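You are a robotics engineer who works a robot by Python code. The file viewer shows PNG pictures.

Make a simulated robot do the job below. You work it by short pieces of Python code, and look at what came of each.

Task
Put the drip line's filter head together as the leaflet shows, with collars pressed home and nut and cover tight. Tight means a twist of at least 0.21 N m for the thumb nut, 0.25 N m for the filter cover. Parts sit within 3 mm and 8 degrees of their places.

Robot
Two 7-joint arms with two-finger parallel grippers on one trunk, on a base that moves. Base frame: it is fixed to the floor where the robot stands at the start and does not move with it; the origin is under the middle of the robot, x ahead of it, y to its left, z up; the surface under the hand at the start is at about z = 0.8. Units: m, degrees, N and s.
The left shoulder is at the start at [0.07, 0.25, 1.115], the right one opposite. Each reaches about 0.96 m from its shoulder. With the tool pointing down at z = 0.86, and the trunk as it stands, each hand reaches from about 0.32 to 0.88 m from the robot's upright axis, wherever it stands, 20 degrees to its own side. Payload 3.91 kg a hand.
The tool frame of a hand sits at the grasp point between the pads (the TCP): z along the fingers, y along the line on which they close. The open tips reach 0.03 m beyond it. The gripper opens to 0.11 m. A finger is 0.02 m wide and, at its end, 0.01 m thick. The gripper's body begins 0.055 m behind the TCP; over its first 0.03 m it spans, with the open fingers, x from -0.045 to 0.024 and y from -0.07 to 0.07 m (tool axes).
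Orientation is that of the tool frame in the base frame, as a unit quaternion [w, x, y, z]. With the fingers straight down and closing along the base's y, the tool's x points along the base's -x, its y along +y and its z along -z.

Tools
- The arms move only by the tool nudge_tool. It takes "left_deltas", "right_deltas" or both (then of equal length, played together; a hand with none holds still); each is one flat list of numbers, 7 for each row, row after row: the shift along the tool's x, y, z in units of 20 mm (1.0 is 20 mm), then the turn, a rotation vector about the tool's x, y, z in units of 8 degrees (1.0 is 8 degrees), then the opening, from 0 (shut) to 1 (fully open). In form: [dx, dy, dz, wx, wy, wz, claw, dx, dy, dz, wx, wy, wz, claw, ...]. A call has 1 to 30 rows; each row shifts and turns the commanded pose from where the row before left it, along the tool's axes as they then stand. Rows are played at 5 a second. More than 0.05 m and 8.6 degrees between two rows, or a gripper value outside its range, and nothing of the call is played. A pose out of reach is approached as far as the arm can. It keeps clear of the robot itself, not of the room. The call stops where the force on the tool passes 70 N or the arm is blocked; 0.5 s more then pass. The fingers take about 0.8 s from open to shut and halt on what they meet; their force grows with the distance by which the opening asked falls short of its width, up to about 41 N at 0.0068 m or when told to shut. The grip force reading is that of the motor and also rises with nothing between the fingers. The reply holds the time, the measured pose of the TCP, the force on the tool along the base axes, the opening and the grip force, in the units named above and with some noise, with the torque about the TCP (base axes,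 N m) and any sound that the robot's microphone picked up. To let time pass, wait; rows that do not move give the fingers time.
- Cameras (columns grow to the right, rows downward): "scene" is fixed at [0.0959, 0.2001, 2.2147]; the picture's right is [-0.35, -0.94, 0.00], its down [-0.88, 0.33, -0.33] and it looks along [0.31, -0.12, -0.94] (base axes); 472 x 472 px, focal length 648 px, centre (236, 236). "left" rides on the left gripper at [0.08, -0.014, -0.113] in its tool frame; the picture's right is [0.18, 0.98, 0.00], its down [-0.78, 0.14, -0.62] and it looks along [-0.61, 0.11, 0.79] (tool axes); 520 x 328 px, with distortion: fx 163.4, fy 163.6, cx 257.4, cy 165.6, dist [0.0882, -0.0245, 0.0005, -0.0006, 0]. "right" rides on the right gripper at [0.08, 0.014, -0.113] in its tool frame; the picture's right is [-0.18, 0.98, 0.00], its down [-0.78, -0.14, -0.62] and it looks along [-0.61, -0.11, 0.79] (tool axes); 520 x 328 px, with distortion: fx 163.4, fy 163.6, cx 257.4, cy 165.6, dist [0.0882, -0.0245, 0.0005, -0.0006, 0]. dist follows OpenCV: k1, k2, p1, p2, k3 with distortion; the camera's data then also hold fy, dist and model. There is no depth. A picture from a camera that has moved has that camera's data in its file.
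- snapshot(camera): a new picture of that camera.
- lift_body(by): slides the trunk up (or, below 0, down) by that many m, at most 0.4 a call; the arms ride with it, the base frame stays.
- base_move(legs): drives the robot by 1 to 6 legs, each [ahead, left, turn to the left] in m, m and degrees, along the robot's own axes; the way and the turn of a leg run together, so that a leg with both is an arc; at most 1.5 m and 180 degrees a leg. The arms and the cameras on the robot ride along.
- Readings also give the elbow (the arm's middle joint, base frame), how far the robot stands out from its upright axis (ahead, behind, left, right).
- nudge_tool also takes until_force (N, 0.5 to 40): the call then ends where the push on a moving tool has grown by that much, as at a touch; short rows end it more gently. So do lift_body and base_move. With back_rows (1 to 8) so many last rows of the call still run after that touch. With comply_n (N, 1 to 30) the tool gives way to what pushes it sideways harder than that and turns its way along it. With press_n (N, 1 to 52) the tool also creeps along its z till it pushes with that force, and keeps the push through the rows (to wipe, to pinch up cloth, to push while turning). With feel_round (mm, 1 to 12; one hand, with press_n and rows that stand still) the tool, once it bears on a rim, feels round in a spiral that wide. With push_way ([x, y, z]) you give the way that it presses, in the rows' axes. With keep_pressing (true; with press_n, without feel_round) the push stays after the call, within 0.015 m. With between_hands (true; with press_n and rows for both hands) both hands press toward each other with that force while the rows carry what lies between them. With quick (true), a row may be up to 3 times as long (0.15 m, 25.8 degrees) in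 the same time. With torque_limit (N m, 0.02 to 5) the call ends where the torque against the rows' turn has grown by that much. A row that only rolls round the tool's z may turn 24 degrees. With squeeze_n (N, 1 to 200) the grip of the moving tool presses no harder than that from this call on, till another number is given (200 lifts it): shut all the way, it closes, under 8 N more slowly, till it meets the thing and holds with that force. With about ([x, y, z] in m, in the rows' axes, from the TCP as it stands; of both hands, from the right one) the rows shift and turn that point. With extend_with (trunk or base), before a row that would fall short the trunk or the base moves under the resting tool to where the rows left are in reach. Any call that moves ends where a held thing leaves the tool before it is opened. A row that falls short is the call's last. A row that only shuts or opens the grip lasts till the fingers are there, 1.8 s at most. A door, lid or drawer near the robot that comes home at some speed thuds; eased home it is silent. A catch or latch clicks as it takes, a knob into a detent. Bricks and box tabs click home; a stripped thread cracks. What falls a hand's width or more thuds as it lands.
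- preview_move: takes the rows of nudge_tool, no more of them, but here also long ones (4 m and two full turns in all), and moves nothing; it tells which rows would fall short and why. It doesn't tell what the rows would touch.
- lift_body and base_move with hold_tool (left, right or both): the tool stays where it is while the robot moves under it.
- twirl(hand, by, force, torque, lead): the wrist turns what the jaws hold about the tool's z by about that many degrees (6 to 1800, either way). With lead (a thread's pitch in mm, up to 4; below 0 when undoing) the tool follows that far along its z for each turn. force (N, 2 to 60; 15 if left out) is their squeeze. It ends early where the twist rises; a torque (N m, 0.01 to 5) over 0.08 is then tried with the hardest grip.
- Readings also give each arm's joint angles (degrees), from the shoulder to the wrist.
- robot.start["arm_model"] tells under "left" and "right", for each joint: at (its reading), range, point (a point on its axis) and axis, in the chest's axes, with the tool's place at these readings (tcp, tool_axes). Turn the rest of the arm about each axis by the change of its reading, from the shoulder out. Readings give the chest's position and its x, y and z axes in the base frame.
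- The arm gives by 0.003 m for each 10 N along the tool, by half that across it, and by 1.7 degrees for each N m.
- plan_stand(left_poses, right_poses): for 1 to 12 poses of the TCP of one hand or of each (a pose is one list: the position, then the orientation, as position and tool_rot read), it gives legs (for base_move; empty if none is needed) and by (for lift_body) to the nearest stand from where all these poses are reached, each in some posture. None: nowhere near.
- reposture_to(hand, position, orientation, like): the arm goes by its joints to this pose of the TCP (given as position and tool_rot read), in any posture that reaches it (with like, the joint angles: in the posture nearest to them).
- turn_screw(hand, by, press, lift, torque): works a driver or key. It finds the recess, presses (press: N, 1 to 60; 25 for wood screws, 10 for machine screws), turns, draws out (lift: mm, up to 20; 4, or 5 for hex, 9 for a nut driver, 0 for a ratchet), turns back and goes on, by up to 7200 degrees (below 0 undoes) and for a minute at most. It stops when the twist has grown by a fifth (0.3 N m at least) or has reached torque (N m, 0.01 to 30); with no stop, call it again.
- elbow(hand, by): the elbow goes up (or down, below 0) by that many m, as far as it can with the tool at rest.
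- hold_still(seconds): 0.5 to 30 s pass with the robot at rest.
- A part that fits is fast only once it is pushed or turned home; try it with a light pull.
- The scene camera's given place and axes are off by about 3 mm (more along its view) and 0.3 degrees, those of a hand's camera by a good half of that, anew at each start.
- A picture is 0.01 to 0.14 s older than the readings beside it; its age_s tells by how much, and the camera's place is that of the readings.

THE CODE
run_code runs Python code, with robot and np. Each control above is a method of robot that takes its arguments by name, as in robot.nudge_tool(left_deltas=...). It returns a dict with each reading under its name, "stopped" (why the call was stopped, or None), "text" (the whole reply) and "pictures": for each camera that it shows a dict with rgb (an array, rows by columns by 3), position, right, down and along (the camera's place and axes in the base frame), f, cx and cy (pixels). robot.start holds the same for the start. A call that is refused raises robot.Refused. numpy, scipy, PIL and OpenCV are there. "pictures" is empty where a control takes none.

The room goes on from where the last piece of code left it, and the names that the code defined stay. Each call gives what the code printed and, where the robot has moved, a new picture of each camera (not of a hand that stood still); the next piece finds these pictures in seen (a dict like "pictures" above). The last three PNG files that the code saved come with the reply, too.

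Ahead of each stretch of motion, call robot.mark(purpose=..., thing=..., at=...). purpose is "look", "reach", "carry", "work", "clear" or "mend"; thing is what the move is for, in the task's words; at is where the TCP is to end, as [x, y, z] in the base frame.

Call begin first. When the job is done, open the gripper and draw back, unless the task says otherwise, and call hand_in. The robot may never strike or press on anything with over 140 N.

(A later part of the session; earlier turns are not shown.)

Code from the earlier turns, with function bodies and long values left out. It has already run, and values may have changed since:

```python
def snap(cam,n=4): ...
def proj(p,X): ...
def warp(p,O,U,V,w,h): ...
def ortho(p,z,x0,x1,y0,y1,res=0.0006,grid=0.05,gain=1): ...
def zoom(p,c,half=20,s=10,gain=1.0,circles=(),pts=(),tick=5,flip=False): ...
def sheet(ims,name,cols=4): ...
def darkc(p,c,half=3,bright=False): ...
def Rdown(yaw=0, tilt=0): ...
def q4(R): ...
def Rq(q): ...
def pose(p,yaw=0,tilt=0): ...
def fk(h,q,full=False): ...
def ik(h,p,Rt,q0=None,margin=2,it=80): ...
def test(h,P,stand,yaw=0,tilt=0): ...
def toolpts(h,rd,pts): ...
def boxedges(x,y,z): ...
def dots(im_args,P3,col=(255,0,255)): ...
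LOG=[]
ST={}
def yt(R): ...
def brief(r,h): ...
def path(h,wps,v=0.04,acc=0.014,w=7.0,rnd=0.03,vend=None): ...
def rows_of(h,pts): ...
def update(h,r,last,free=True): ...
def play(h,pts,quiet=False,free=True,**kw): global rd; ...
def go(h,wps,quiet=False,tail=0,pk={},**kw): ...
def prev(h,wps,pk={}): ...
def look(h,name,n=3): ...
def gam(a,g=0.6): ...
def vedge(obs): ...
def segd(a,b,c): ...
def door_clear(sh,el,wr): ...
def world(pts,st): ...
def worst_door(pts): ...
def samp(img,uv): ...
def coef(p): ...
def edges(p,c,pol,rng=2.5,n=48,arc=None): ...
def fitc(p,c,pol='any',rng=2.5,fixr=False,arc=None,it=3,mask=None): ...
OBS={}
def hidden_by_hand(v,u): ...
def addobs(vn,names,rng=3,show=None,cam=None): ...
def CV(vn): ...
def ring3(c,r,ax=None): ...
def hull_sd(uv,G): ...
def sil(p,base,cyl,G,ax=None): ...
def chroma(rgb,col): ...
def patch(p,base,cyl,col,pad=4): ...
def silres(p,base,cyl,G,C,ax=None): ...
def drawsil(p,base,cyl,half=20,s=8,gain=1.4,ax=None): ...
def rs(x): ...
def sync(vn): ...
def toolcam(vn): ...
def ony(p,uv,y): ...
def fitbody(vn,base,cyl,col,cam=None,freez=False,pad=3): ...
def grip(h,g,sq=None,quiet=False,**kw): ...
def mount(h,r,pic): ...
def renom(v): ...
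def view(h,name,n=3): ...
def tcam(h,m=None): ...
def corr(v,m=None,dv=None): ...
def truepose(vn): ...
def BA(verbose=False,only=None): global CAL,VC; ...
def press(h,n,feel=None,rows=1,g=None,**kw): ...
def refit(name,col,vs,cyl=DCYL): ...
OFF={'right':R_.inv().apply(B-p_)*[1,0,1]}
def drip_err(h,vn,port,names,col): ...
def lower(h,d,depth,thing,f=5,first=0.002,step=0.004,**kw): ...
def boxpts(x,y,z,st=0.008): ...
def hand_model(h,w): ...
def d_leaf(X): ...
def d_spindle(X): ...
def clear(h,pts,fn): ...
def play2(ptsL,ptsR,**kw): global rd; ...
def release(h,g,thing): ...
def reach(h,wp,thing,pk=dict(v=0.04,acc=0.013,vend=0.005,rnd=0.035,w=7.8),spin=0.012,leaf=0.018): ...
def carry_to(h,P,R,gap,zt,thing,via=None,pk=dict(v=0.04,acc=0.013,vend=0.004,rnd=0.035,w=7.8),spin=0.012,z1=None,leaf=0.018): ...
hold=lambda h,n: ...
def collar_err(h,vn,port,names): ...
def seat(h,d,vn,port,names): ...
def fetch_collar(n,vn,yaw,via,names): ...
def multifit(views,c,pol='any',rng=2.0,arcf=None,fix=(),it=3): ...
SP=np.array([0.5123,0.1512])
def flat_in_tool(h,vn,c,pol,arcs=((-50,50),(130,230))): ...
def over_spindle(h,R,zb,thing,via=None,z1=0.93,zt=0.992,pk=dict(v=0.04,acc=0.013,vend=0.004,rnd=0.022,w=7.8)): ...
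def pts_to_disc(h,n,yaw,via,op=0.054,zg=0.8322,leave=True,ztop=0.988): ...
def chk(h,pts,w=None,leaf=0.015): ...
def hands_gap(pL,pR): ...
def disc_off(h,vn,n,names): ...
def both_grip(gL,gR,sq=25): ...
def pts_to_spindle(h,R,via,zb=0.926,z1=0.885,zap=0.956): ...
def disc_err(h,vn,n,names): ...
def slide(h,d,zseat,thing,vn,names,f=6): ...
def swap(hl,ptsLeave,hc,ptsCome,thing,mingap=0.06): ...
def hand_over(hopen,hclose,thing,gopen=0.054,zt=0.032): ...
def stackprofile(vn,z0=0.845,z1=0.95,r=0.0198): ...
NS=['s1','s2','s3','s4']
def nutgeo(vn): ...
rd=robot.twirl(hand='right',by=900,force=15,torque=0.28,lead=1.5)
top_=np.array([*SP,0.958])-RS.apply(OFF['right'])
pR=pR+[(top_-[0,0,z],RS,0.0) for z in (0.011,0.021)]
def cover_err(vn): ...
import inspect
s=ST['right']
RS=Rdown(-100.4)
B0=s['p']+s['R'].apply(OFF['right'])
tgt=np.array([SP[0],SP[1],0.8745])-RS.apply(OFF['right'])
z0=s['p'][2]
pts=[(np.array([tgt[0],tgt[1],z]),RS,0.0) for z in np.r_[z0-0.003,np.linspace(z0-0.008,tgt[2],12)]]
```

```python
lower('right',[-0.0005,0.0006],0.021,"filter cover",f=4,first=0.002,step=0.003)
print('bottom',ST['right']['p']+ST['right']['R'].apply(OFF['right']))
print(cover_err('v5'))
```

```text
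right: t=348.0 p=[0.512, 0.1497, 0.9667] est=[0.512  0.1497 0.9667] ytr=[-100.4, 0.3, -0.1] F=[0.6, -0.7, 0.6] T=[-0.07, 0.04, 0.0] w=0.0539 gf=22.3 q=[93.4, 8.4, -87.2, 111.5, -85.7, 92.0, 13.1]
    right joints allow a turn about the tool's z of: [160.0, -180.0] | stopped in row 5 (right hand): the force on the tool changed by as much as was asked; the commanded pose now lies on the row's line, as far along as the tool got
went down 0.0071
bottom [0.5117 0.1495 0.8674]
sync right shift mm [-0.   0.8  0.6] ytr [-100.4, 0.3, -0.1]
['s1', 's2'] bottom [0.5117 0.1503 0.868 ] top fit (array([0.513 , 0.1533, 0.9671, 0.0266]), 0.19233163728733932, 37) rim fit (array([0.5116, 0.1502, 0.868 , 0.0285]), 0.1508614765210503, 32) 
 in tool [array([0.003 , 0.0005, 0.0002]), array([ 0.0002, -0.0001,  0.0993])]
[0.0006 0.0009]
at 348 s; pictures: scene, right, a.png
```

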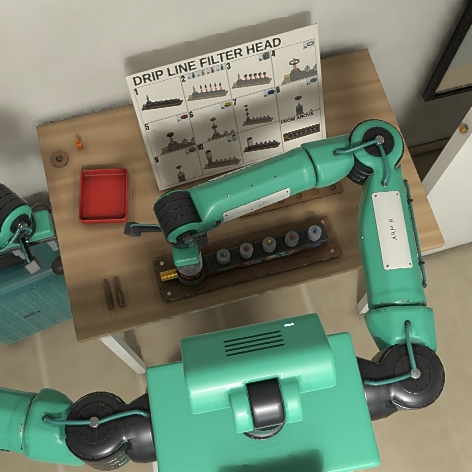

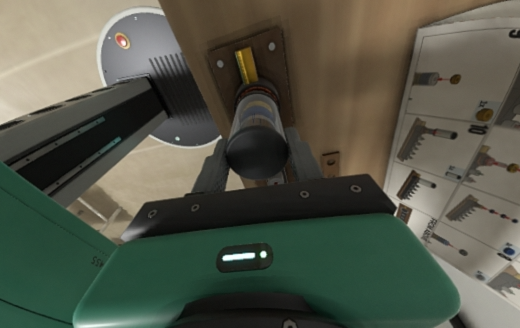

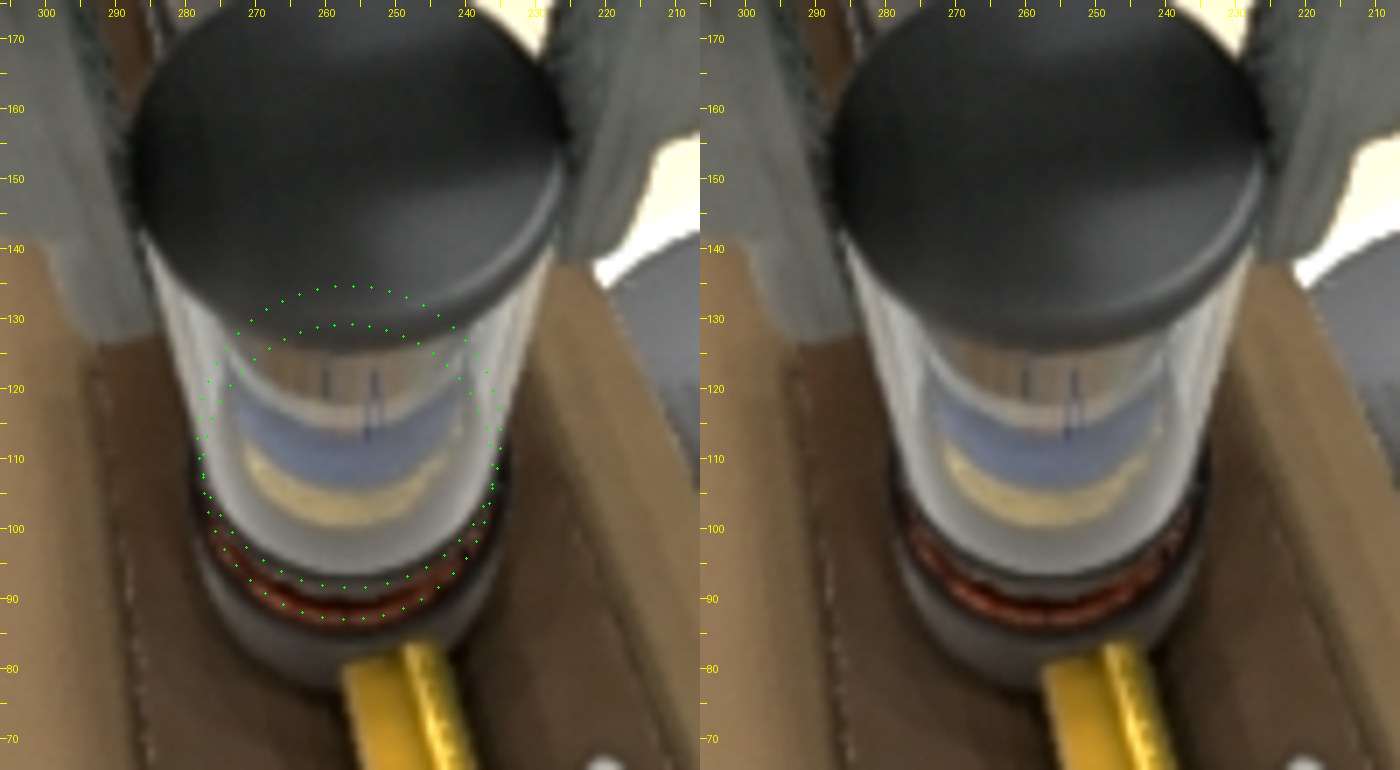

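```python
lower('right',[0.0007,0.0011],0.012,"filter cover",f=5,first=0.0,step=0.002)
print('bottom',ST['right']['p']+ST['right']['R'].apply(OFF['right']))
print(rd['text'][-900:])
print(cover_err('v6'))
```

```text
right: t=349.0 p=[0.5121, 0.1497, 0.9667] est=[0.5121 0.1497 0.9667] ytr=[-100.4, 0.3, -0.1] F=[-3.9, -3.4, 0.2] T=[-0.05, -0.02, 0.03] w=0.0539 gf=22.7 q=[93.3, 8.3, -87.3, 111.3, -85.7, 92.0, 13.0]
    right joints allow a turn about the tool's z of: [160.0, -180.0] | stopped in row 2 (right hand): the force on the tool changed by as much as was asked; the commanded pose now lies on the row's line, as far along as the tool got
went down 0.0006
bottom [0.5118 0.1495 0.8674]
 73.3, -69.9, 121.8, -86.0, 101.3, -125.3]
left_elbow: [0.4138, 0.731, 1.1057]
right_position: [0.5121, 0.1497, 0.9667]
right_tool_rot: [0.001, 0.768, 0.64, -0.003]
right_wrist_force: [-3.9, -3.4, 0.2]
right_ft_torque: [-0.05, -0.02, 0.03]
right_gripper_width: 0.0539
right_finger_force: 22.7
right_joint angles: [93.3, 8.3, -87.3, 111.3, -85.7, 92.0, 13.0]
right_elbow: [0.5034, -0.2196, 1.1468]
right joints allow a turn about the tool's z of: [160.0, -180.0]
trunk travel left (down, up): [-0.557, 0.383]
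robot x, y, heading: [0.0981, 0.1494, -10.7]
stands out: [0.537, 0.29, 0.707, 0.351]
chest position: [0.1033, 0.1503, 1.1215]
chest axes: [[0.983, -0.1837, -0.0031], [0.1837, 0.983, -0.0012], [0.0032, 0.0006, 1.0]]
stops so far: 2
stopped in row 2 (right hand): the force on the tool changed by as much as was asked; the commanded pose now lies on the row's line, as far along as the tool got
sync right shift mm [-0.1  0.8  0.5] ytr [-100.4, 0.3, -0.1]
['s1', 's2'] bottom [0.5118 0.1503 0.8679] top fit (array([0.513 , 0.1533, 0.967 , 0.0266]), 0.17662515157941222, 38) rim fit (array([0.5117, 0.1502, 0.8679, 0.0285]), 0.13817208461660074, 34) 
 in tool [array([0.003 , 0.0005, 0.0002]), array([ 0.0002, -0.    ,  0.0993])]
[0.0005 0.0009]
at 349 s; pictures: scene, a.png
```

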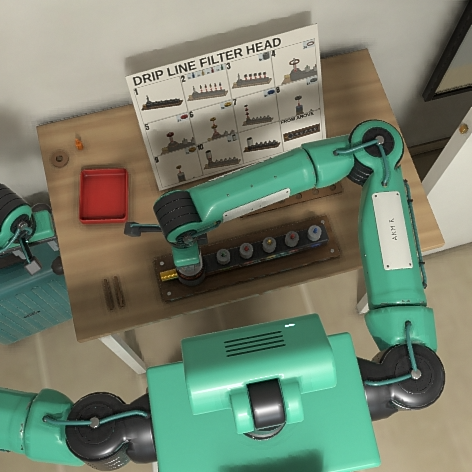

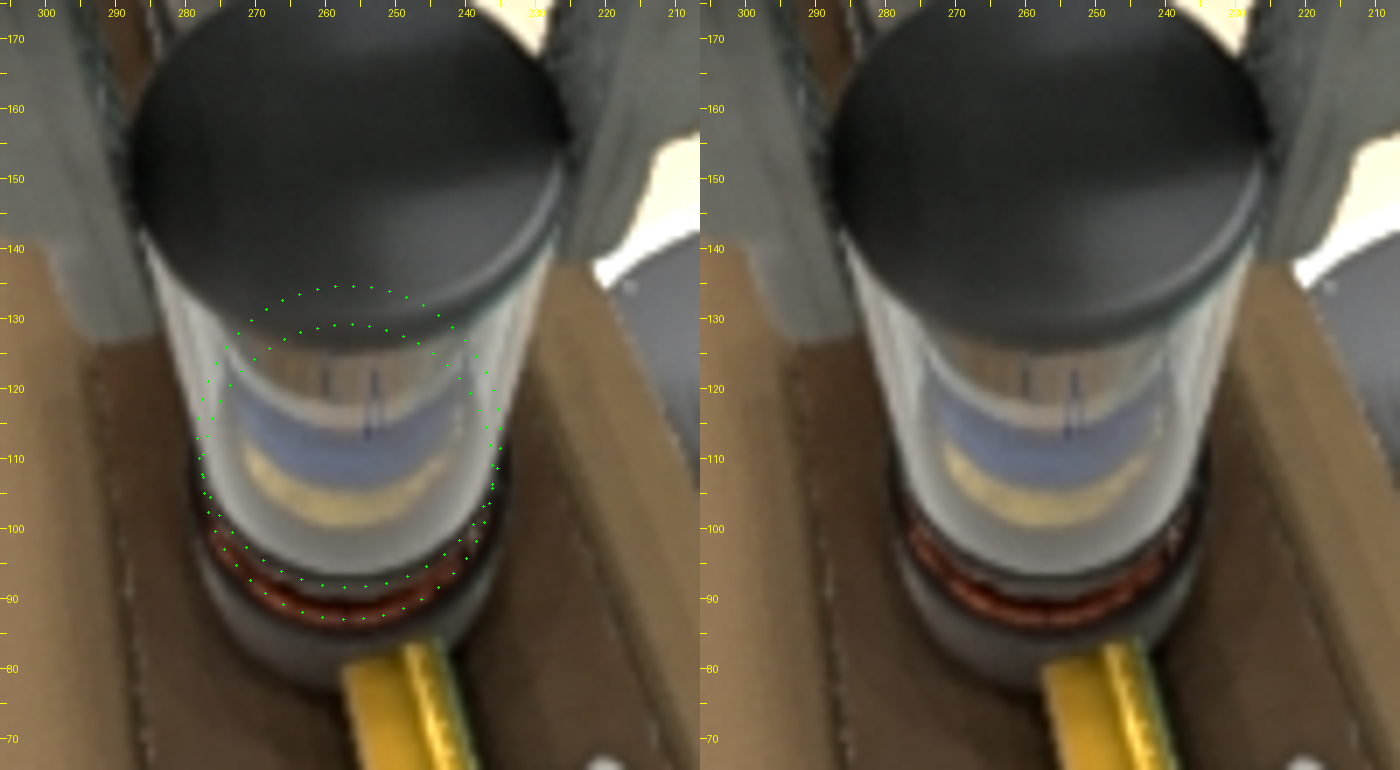

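```python
s=ST['right']
robot.mark(purpose="work",thing="filter cover",at=[float(a) for a in s['p']+[0,0,-0.002]])
d=s['R'].inv().apply([-0.0006,-0.0005,0])/0.02
rows=[d[0],d[1],0,0,0,0.8,0]
for a in (1.8,2.6,3,3,3,2.6,1.6): rows+=[0,0,0,0,0,a,0]
z0=rd['right_position'][2]
rd=robot.nudge_tool(right_deltas=[float(a) for a in rows],press_n=4,torque_limit=0.15)
update('right',rd,None); brief(rd,'right'); print('sank',z0-rd['right_position'][2]); print(rd['text'][-500:])
```

```text
right: t=351.2 p=[0.5123, 0.151, 0.9661] est=[0.5123 0.151  0.9661] ytr=[112.8, 0.1, -0.1] F=[-3.4, -1.7, 3.1] T=[0.22, -0.26, 0.01] w=0.0539 gf=23.0 q=[96.7, 8.5, -90.5, 111.5, -83.9, 87.9, 159.5]
    right joints allow a turn about the tool's z of: [10.0, -330.0]
sank 0.0006000000000000449
01]
right_gripper_width: 0.0539
right_finger_force: 23.0
right_joint angles: [96.7, 8.5, -90.5, 111.5, -83.9, 87.9, 159.5]
right_elbow: [0.5026, -0.2184, 1.1675]
right joints allow a turn about the tool's z of: [10.0, -330.0]
trunk travel left (down, up): [-0.557, 0.383]
robot x, y, heading: [0.0982, 0.1494, -10.7]
stands out: [0.537, 0.29, 0.707, 0.35]
chest position: [0.1033, 0.1505, 1.1215]
chest axes: [[0.983, -0.1836, -0.003], [0.1836, 0.983, -0.0013], [0.0032, 0.0007, 1.0]]
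stops so far: 2
at 351 s; pictures: scene, right
```

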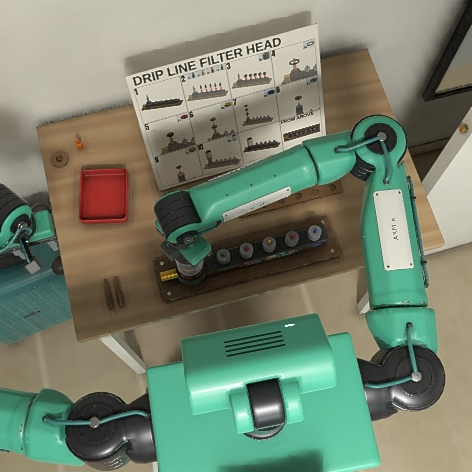

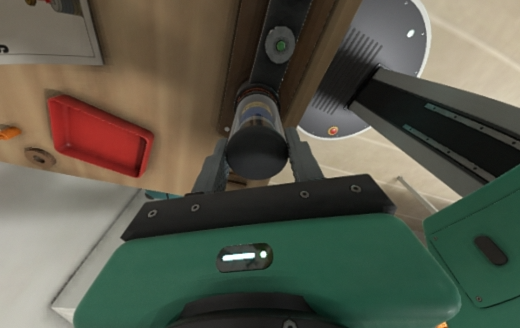

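```python
print(cover_err('v7'))
for h,l,p,r in LOG[-5:]: print(p, r['right_wrist_force'])
```

```text
sync right shift mm [-0.5  0.2  0.5] ytr [112.9, 0.2, -0.1]
['s1'] bottom [0.5118 0.1512 0.8673] top fit (array([0.5122, 0.1487, 0.9664, 0.0266]), 0.15239696957529392, 43) rim fit (array([0.5114, 0.1514, 0.8673, 0.0285]), 0.14260805329122023, 39) 
 in tool [array([0.0026, 0.0006, 0.0002]), array([0.    , 0.0003, 0.0993])]
[ 0.0005 -0.    ]
[0.5134 0.1526 1.0361] [1.2, 0.4, -1.2]
[0.5132 0.1504 0.9746] [-0.1, 0.1, 0.1]
[0.512  0.1497 0.9667] [0.6, -0.7, 0.6]
[0.5121 0.1497 0.9667] [-3.9, -3.4, 0.2]
[0.5123 0.151  0.9661] [-3.4, -1.7, 3.1]
at 351 s; pictures: a.png
```

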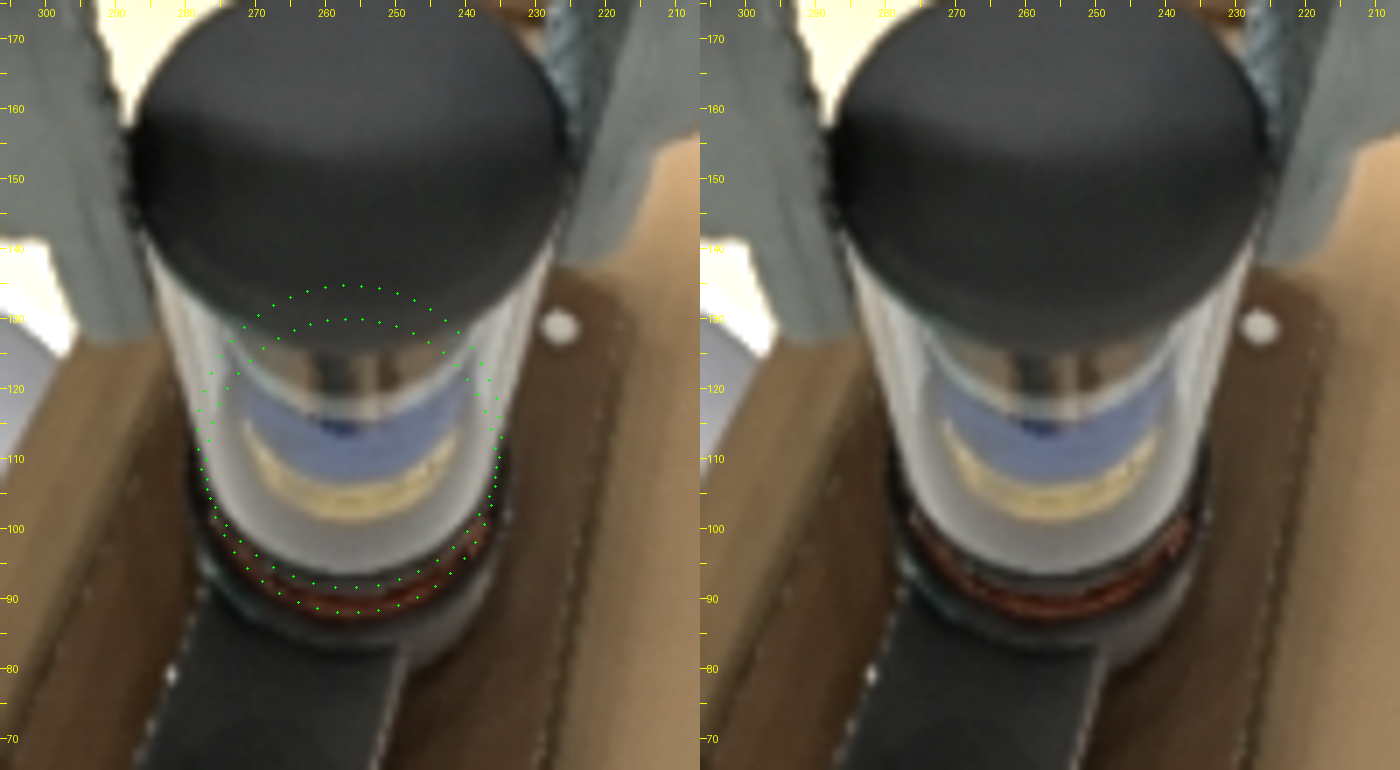

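```python
ql=snap('left',6)
print(ql['position'],ql['along'])
from PIL import Image
Image.fromarray(np.clip(ql['rgb'],0,255).astype(np.uint8)).resize((1040,656),Image.LANCZOS).save('b.png')
```

```text
[0.5393 0.421  1.103 ] [ 0.6103  0.0648 -0.7896]
at 351 s; pictures: b.png
```

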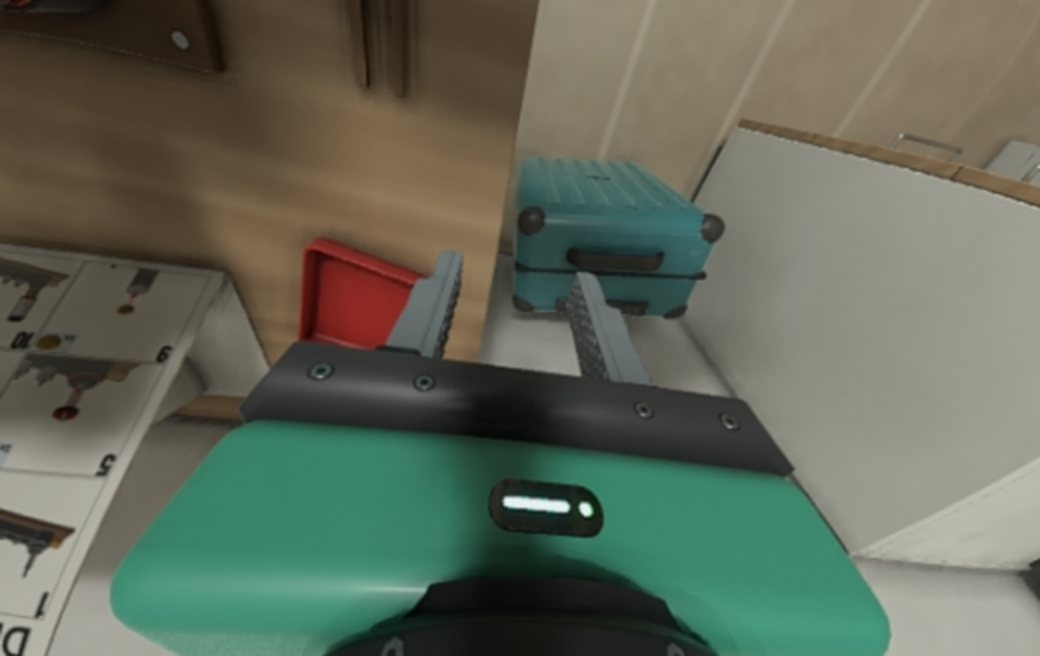

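```python
s=ST['right']
robot.mark(purpose="work",thing="filter cover",at=[float(a) for a in s['p']+[0,0,-0.004]])
rd=robot.twirl(hand='right',by=720,force=20,torque=0.32,lead=2.0)
update('right',rd,None); ST['right']['g']=rd['right_gripper_width']; brief(rd,'right'); print(rd['text'][-700:])
view('right','v8'); addobs('v8',NS,cam=CV('v8')); BA(); sync('v8'); q=CV('v8')
def covpic(q,name='a.png'):
    a=np.degrees(np.arctan2(*(q['position'][:2]-SP)[::-1]))
    sheet([zoom(q,[*SP,0.885],(50,55),7,1.8,circles=[[*SP,0.8673,0.0285],[*SP,0.852,0.0287],[*SP,0.9666,0.0266]],flip=True),zoom(q,[*SP,0.885],(50,55),7,1.8,flip=True)],name)
covpic(q)
```

```text
right: t=405.2 p=[0.5114, 0.1515, 0.9605] est=[0.5114 0.1515 0.9605] ytr=[-67.1, 0.8, -0.8] F=[0.7, 0.3, 0.5] T=[0.01, 0.0, 0.04] w=0.069 gf=0.0 q=[90.0, 7.7, -85.3, 111.1, -88.1, 95.4, -20.0]
    left_mean force: [0.29, 0.03, 0.19] | right_mean force: [0.45, -0.44, -0.14] | fingers rolled: 720.0 | strokes: 6
5.2]
left_elbow: [0.4138, 0.731, 1.1057]
right_position: [0.5114, 0.1515, 0.9605]
right_tool_rot: [0.002, 0.552, 0.833, -0.01]
right_wrist_force: [0.7, 0.3, 0.5]
right_mean force: [0.45, -0.44, -0.14]
right_ft_torque: [0.01, 0.0, 0.04]
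right_gripper_width: 0.069
right_finger_force: 0.0
right_joint angles: [90.0, 7.7, -85.3, 111.1, -88.1, 95.4, -20.0]
right_elbow: [0.5072, -0.2146, 1.1266]
trunk travel left (down, up): [-0.557, 0.383]
robot x, y, heading: [0.0982, 0.1494, -10.7]
stands out: [0.536, 0.29, 0.707, 0.348]
chest position: [0.102, 0.1508, 1.1212]
chest axes: [[0.983, -0.1836, -0.0034], [0.1836, 0.983, -0.0017], [0.0037, 0.0011, 1.0]]
stops so far: 2
fingers rolled: 720.0
strokes: 6
sync right shift mm [ 0.5 -0.2  0.3] ytr [-67.1, 0.8, -0.8]
at 405 s; pictures: scene, right, a.png
```

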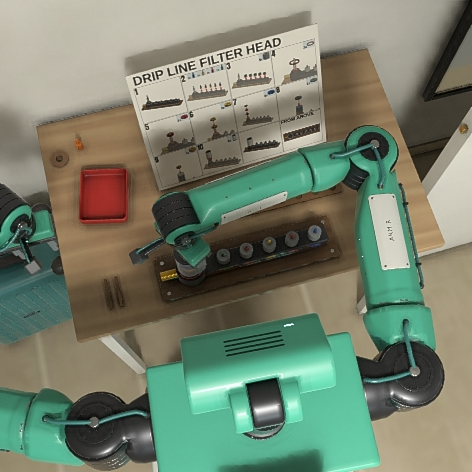

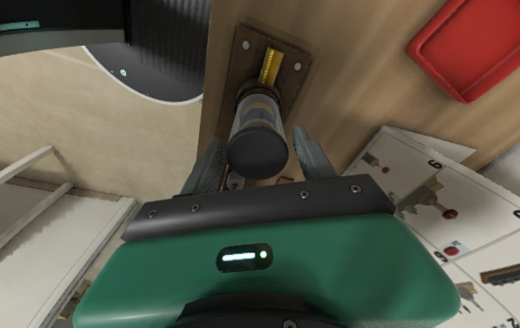

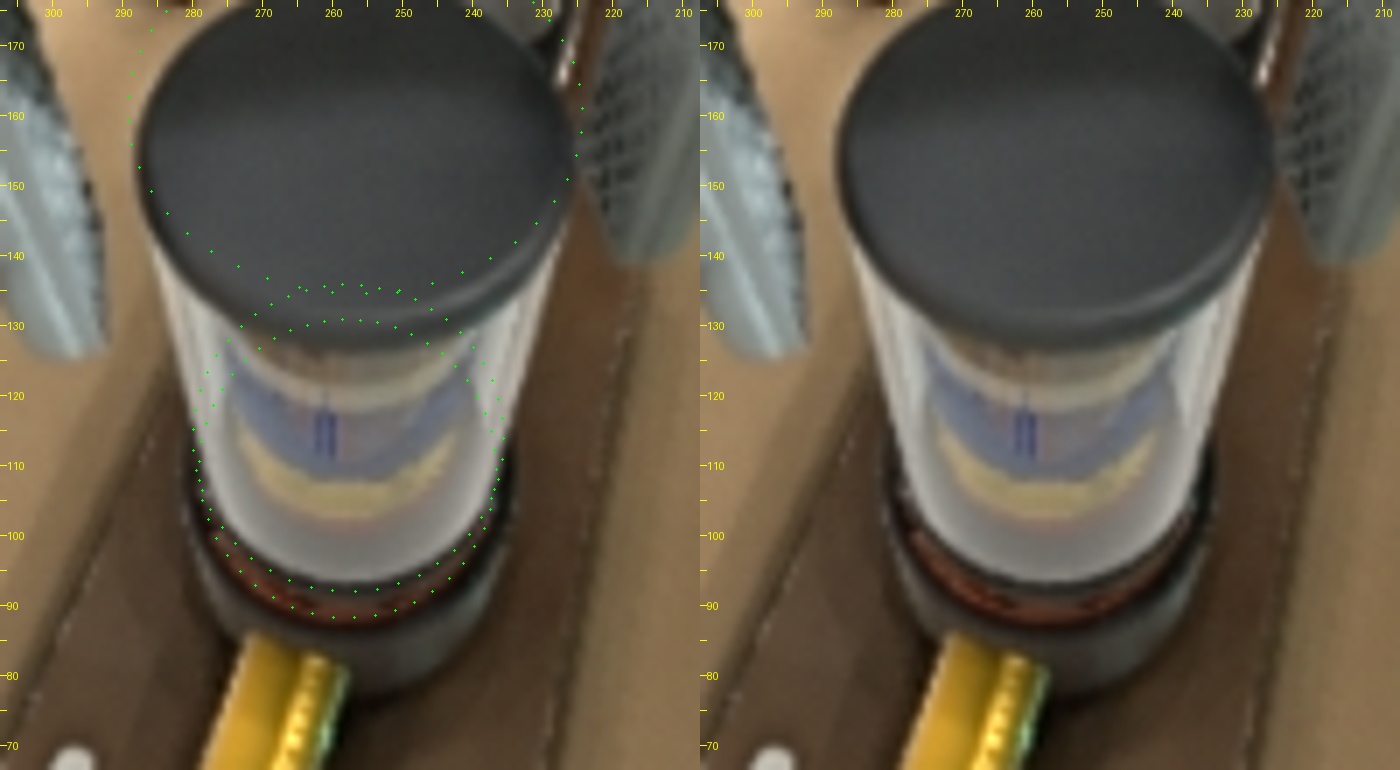

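```python
from scipy.ndimage import map_coordinates
def topz(vn,r=0.0266,zs=np.arange(0.94,0.975,0.0002),off=0.0008,side=0,w=50):
    q=CV(vn); g=np.asarray(q['rgb'],float).mean(2); a=np.degrees(np.arctan2(*(q['position'][:2]-SP)[::-1]))+side
    t=np.radians(np.linspace(a-w,a+w,41)); out=[]
    for z in zs:
        f=lambda rr:map_coordinates(g,proj(q,np.stack([SP[0]+rr*np.cos(t),SP[1]+rr*np.sin(t),z+0*t],-1))[:,::-1].T,order=1)
        out.append(np.mean(f(r+off)-f(r-off)))
    out=np.array(out); return zs[out.argmax()],out.max(),zs[out.argmin()],out.min()
for vn in ('v5','v6','v7','v8'):
    print(vn,truepose(vn)[0],'near edge of cap',topz(vn,0.027),'rim',topz(vn,0.027,np.arange(0.85,0.885,0.0002)))
```

```text
v5 [0.512  0.1505 0.9673] near edge of cap (np.float64(0.9603999999999977), np.float64(30.81614995532225), np.float64(0.9687999999999968), np.float64(-7.509438190935115)) rim (np.float64(0.85), np.float64(9.123811186713835), np.float64(0.8739999999999973), np.float64(-37.208144927641506))
v6 [0.512  0.1505 0.9673] near edge of cap (np.float64(0.9603999999999977), np.float64(28.12294304106918), np.float64(0.9687999999999968), np.float64(-7.109431146613445)) rim (np.float64(0.85), np.float64(8.813270650689827), np.float64(0.8739999999999973), np.float64(-36.78311708987711))
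v7 [0.5118 0.1512 0.9666] near edge of cap (np.float64(0.9583999999999979), np.float64(24.802165644594268), np.float64(0.94), np.float64(-6.12460464574036)) rim (np.float64(0.8845999999999962), np.float64(4.150721486272738), np.float64(0.8705999999999977), np.float64(-35.07867901237998))
v8 [0.5119 0.1513 0.9608] near edge of cap (np.float64(0.9531999999999985), np.float64(31.538969935433045), np.float64(0.9601999999999977), np.float64(-7.678010571107326)) rim (np.float64(0.8803999999999966), np.float64(4.284693833448774), np.float64(0.8665999999999981), np.float64(-39.04560985404188))
at 405 s; pictures: none, as the robot has not moved
```

```python
s=ST['right']
robot.mark(purpose="work",thing="filter cover",at=[float(a) for a in s['p']+[0,0,-0.005]])
rd=robot.twirl(hand='right',by=960,force=20,torque=0.32,lead=2.8)
update('right',rd,None); ST['right']['g']=rd['right_gripper_width']; brief(rd,'right'); print(rd['text'][-500:])
view('right','v9'); addobs('v9',NS,cam=CV('v9')); BA(); sync('v9'); q=CV('v9'); covpic(q)
vn='v9'; print(vn,truepose(vn)[0],'near edge of cap',topz(vn,0.027),'rim',topz(vn,0.027,np.arange(0.85,0.885,0.0002)))
```

```text
right: t=427.4 p=[0.5125, 0.1517, 0.9576] est=[0.5125 0.1517 0.9576] ytr=[-50.9, 0.9, -1.1] F=[0.6, 0.5, 0.4] T=[-0.01, 0.0, 0.02] w=0.069 gf=0.0 q=[89.4, 7.5, -85.0, 111.0, -88.7, 96.1, -36.3]
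    left_mean force: [0.16, -0.09, -0.11] | right_mean force: [-0.31, 0.0, -0.15] | fingers rolled: 197.0 | strokes: 4 | stopped: the twist at the wrist rose to the torque asked for
9
right_finger_force: 0.0
right_joint angles: [89.4, 7.5, -85.0, 111.0, -88.7, 96.1, -36.3]
right_elbow: [0.5078, -0.2134, 1.1189]
trunk travel left (down, up): [-0.557, 0.383]
robot x, y, heading: [0.0982, 0.1494, -10.7]
stands out: [0.536, 0.29, 0.707, 0.347]
chest position: [0.102, 0.1508, 1.1212]
chest axes: [[0.983, -0.1837, -0.0035], [0.1836, 0.983, -0.0017], [0.0037, 0.0011, 1.0]]
stops so far: 2
fingers rolled: 197.0
strokes: 4
stopped: the twist at the wrist rose to the torque asked for
sync right shift mm [-0.3 -0.3  1. ] ytr [-50.8, 1.0, -1.1]
v9 [0.5122 0.1514 0.9586] near edge of cap (np.float64(0.9503999999999988), np.float64(30.414744945601182), np.float64(0.957199999999998), np.float64(-6.266009908099175)) rim (np.float64(0.8521999999999997), np.float64(3.728312408962579), np.float64(0.8633999999999985), np.float64(-37.67573070850521))
at 427 s; pictures: scene, right, a.png
```

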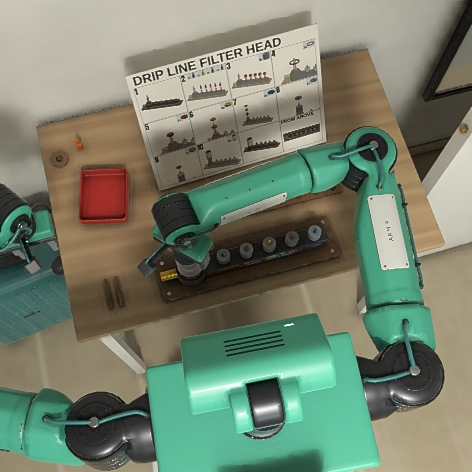

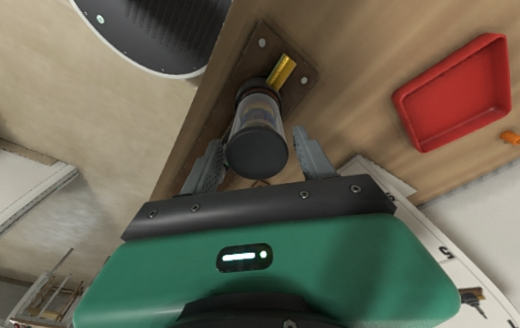

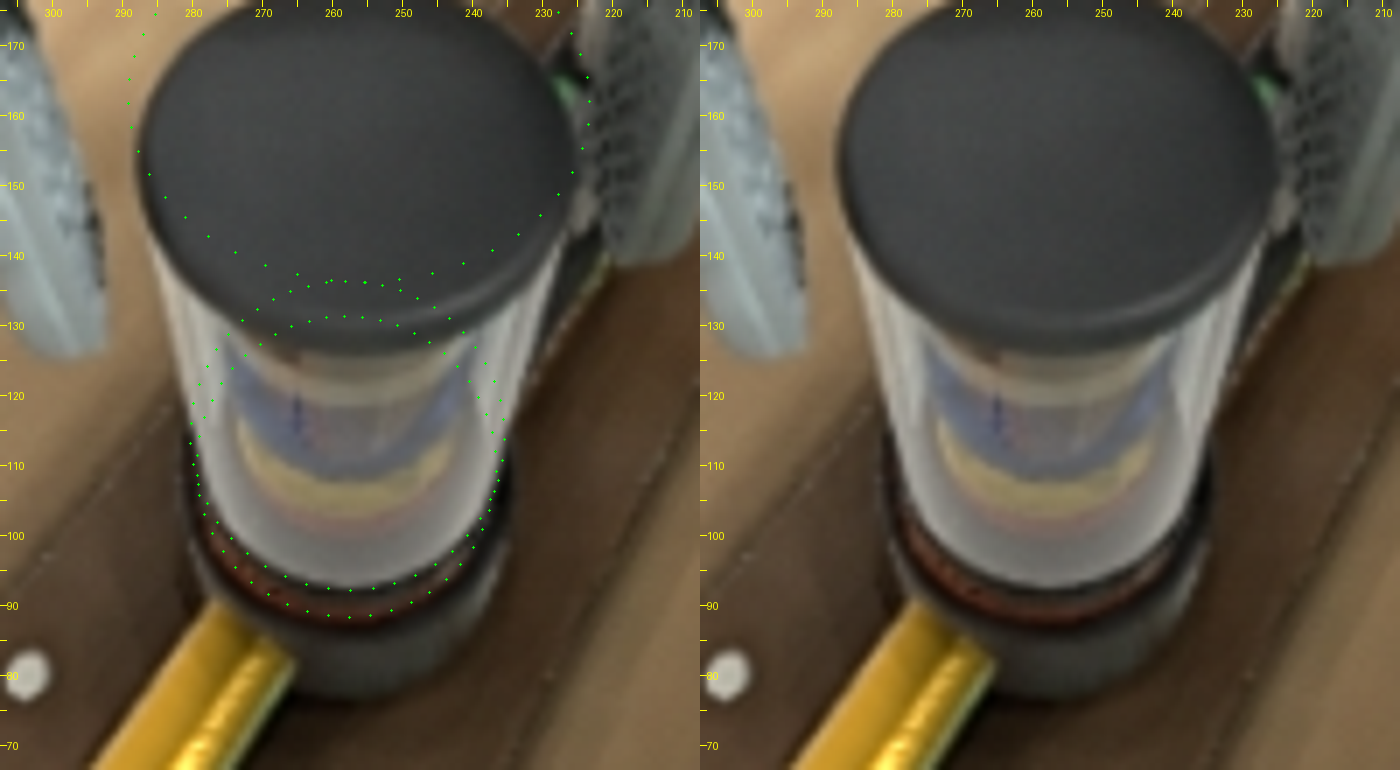

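```python
s=ST['right']; p0=s['p'].copy()
up=s['R'].apply([0,0,-1.0])
wps=[(p0+[0,0,0.075],None,None),(np.array([0.525,0.0,1.035]),Rdown(-25),None)]
pts=path('right',wps,rnd=0.025)
print(len(pts),worst_door(pts)); print(chk('right',pts))
for p,R,g in pts: print(p,g)
```

```text
9 0.167
right 9 rows; leaflet 0.212 spindle {'body': 0.069, 'fing': 0.027, 'wrist': 0.138, 'cam': 0.147, 'j6': 0.15} door 0.167
None
[0.5122 0.1514 0.9676] 0.069
[0.5122 0.1514 0.9895] 0.069
[0.5124 0.1488 1.0219] 0.069
[0.5146 0.1237 1.0338] 0.069
[0.5177 0.0869 1.0342] 0.069
[0.5208 0.0502 1.0345] 0.069
[0.523  0.0232 1.0348] 0.069
[0.5245 0.0064 1.0349] 0.069
[0.525 0.    1.035] 0.069
at 427 s; pictures: none, as the robot has not moved
```

```python
robot.mark(purpose="clear",thing="filter cover",at=[0.525,0.0,1.035])
play('right',pts)
view('right','v10'); addobs('v10',NS,cam=CV('v10')); BA(); q=CV('v10')
qs=snap('scene',8)
sheet([zoom(q,[*SP,0.885],(55,50),7,1.8,flip=True,circles=[[*SP,0.856,0.0285]]),zoom(q,[*SP,0.885],(55,50),7,1.8,flip=True)],'a.png')
zoom(q,[0.49,0.02,0.85],(130,70),5,1.6,flip=True,tick=0).save('b.png')
zoom(qs,[0.52,0.03,0.85],(130,80),5,1.3,tick=0).save('c.png')
```

```text
right: t=429.7 p=[0.5228, -0.0009, 1.0338] est=[ 0.5243 -0.0003  1.0346] ytr=[-25.3, -0.5, -0.2] F=[-0.4, -0.7, -0.4] T=[-0.04, 0.0, 0.0] w=0.069 gf=0.1 q=[98.6, 30.4, -80.6, 118.3, -76.5, 98.5, -75.8]
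    right joints allow a turn about the tool's z of: [290.0, -90.0]
at 430 s; pictures: scene, right, a.png, b.png, c.png
```

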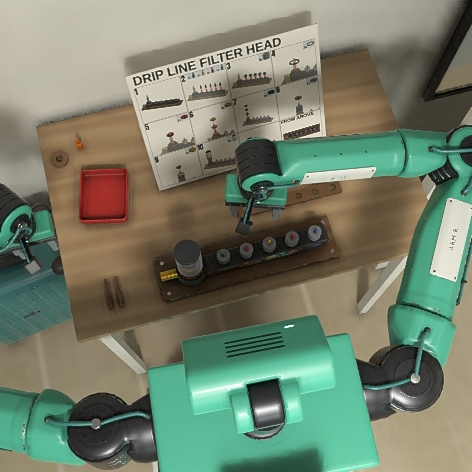

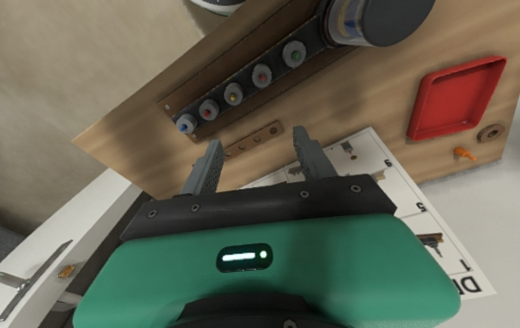

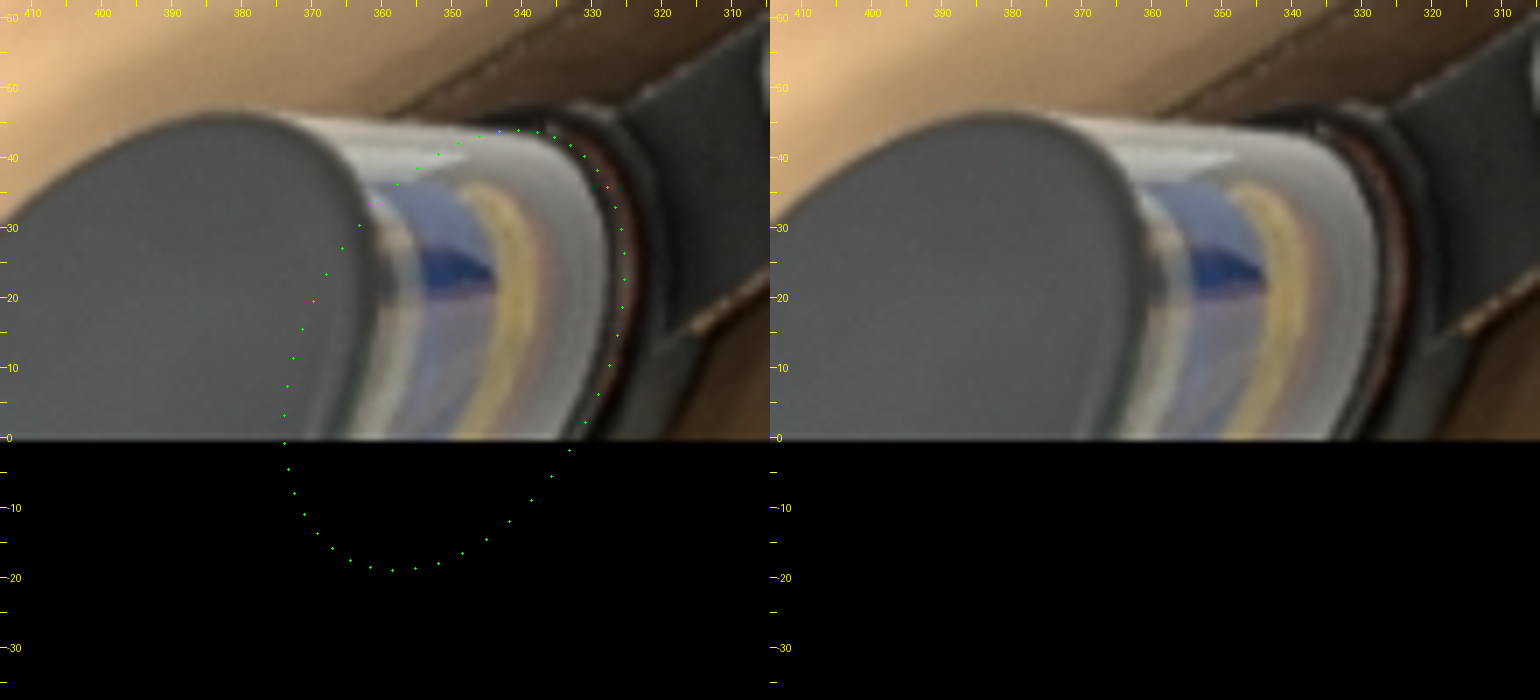

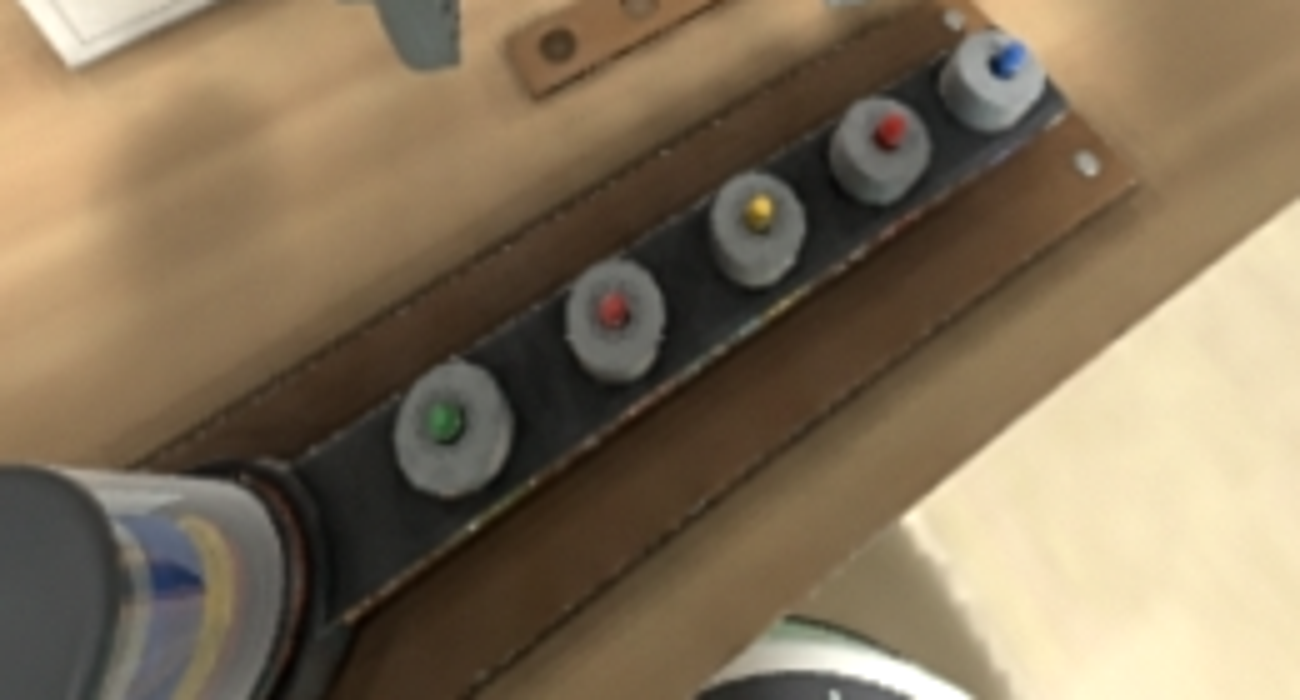

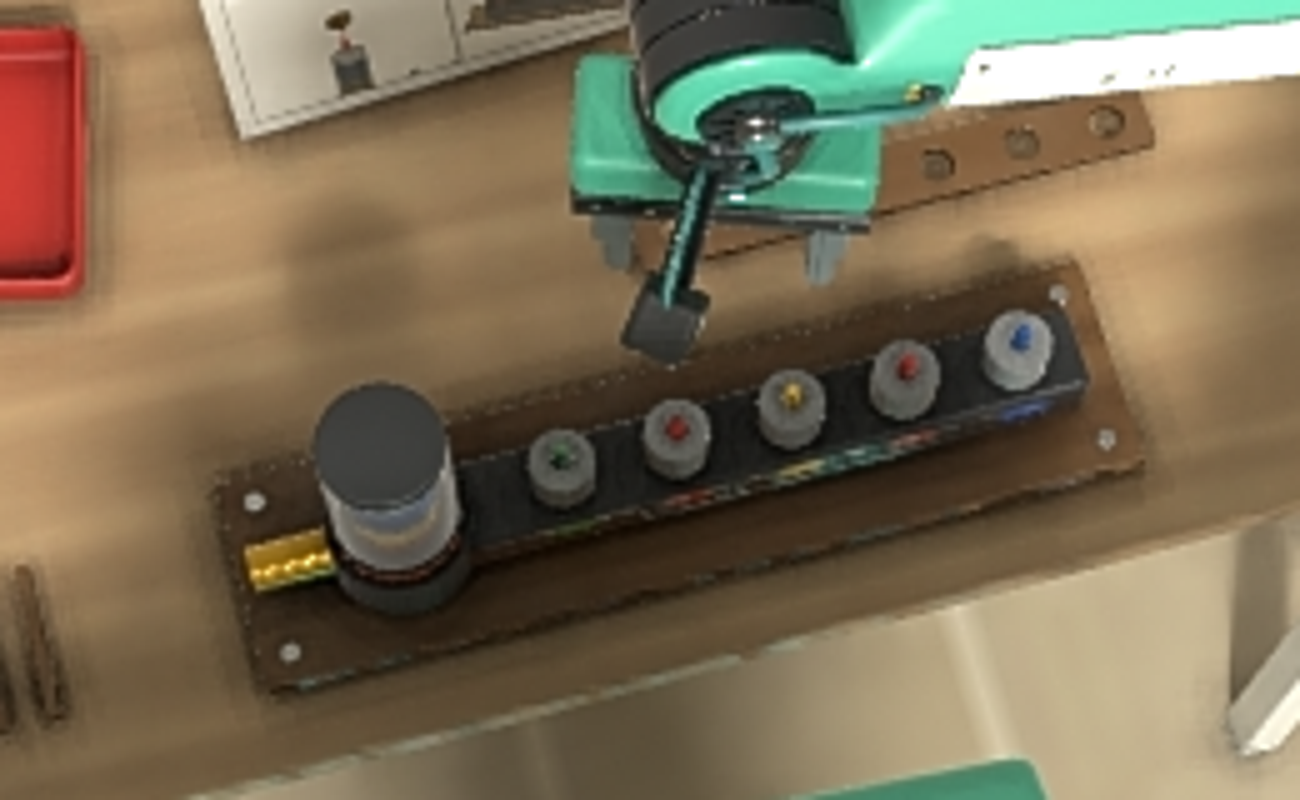

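```python
q0=robot.start['pictures']['scene']
a=Image.fromarray(np.asarray(q0['rgb']).astype(np.uint8)).resize((826,826),Image.BICUBIC); b=Image.fromarray(np.clip(qs['rgb'],0,255).astype(np.uint8)).resize((826,826),Image.BICUBIC)
sheet([a,b],'a.png')
```

```text
at 430 s; pictures: a.png
```

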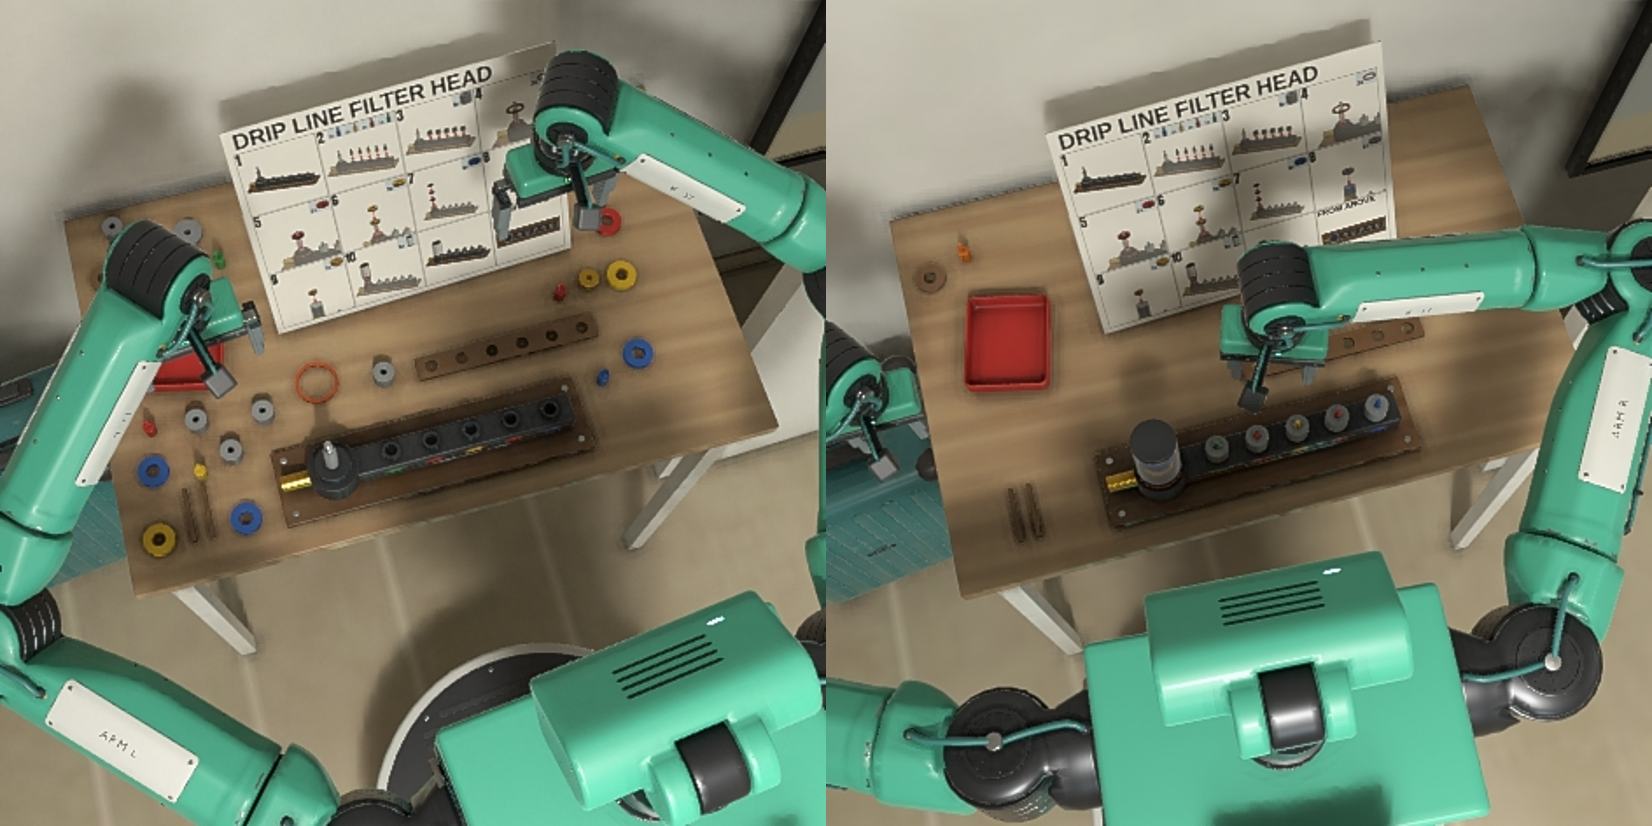

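Request:
hand_in()

```text
Handed in.
```

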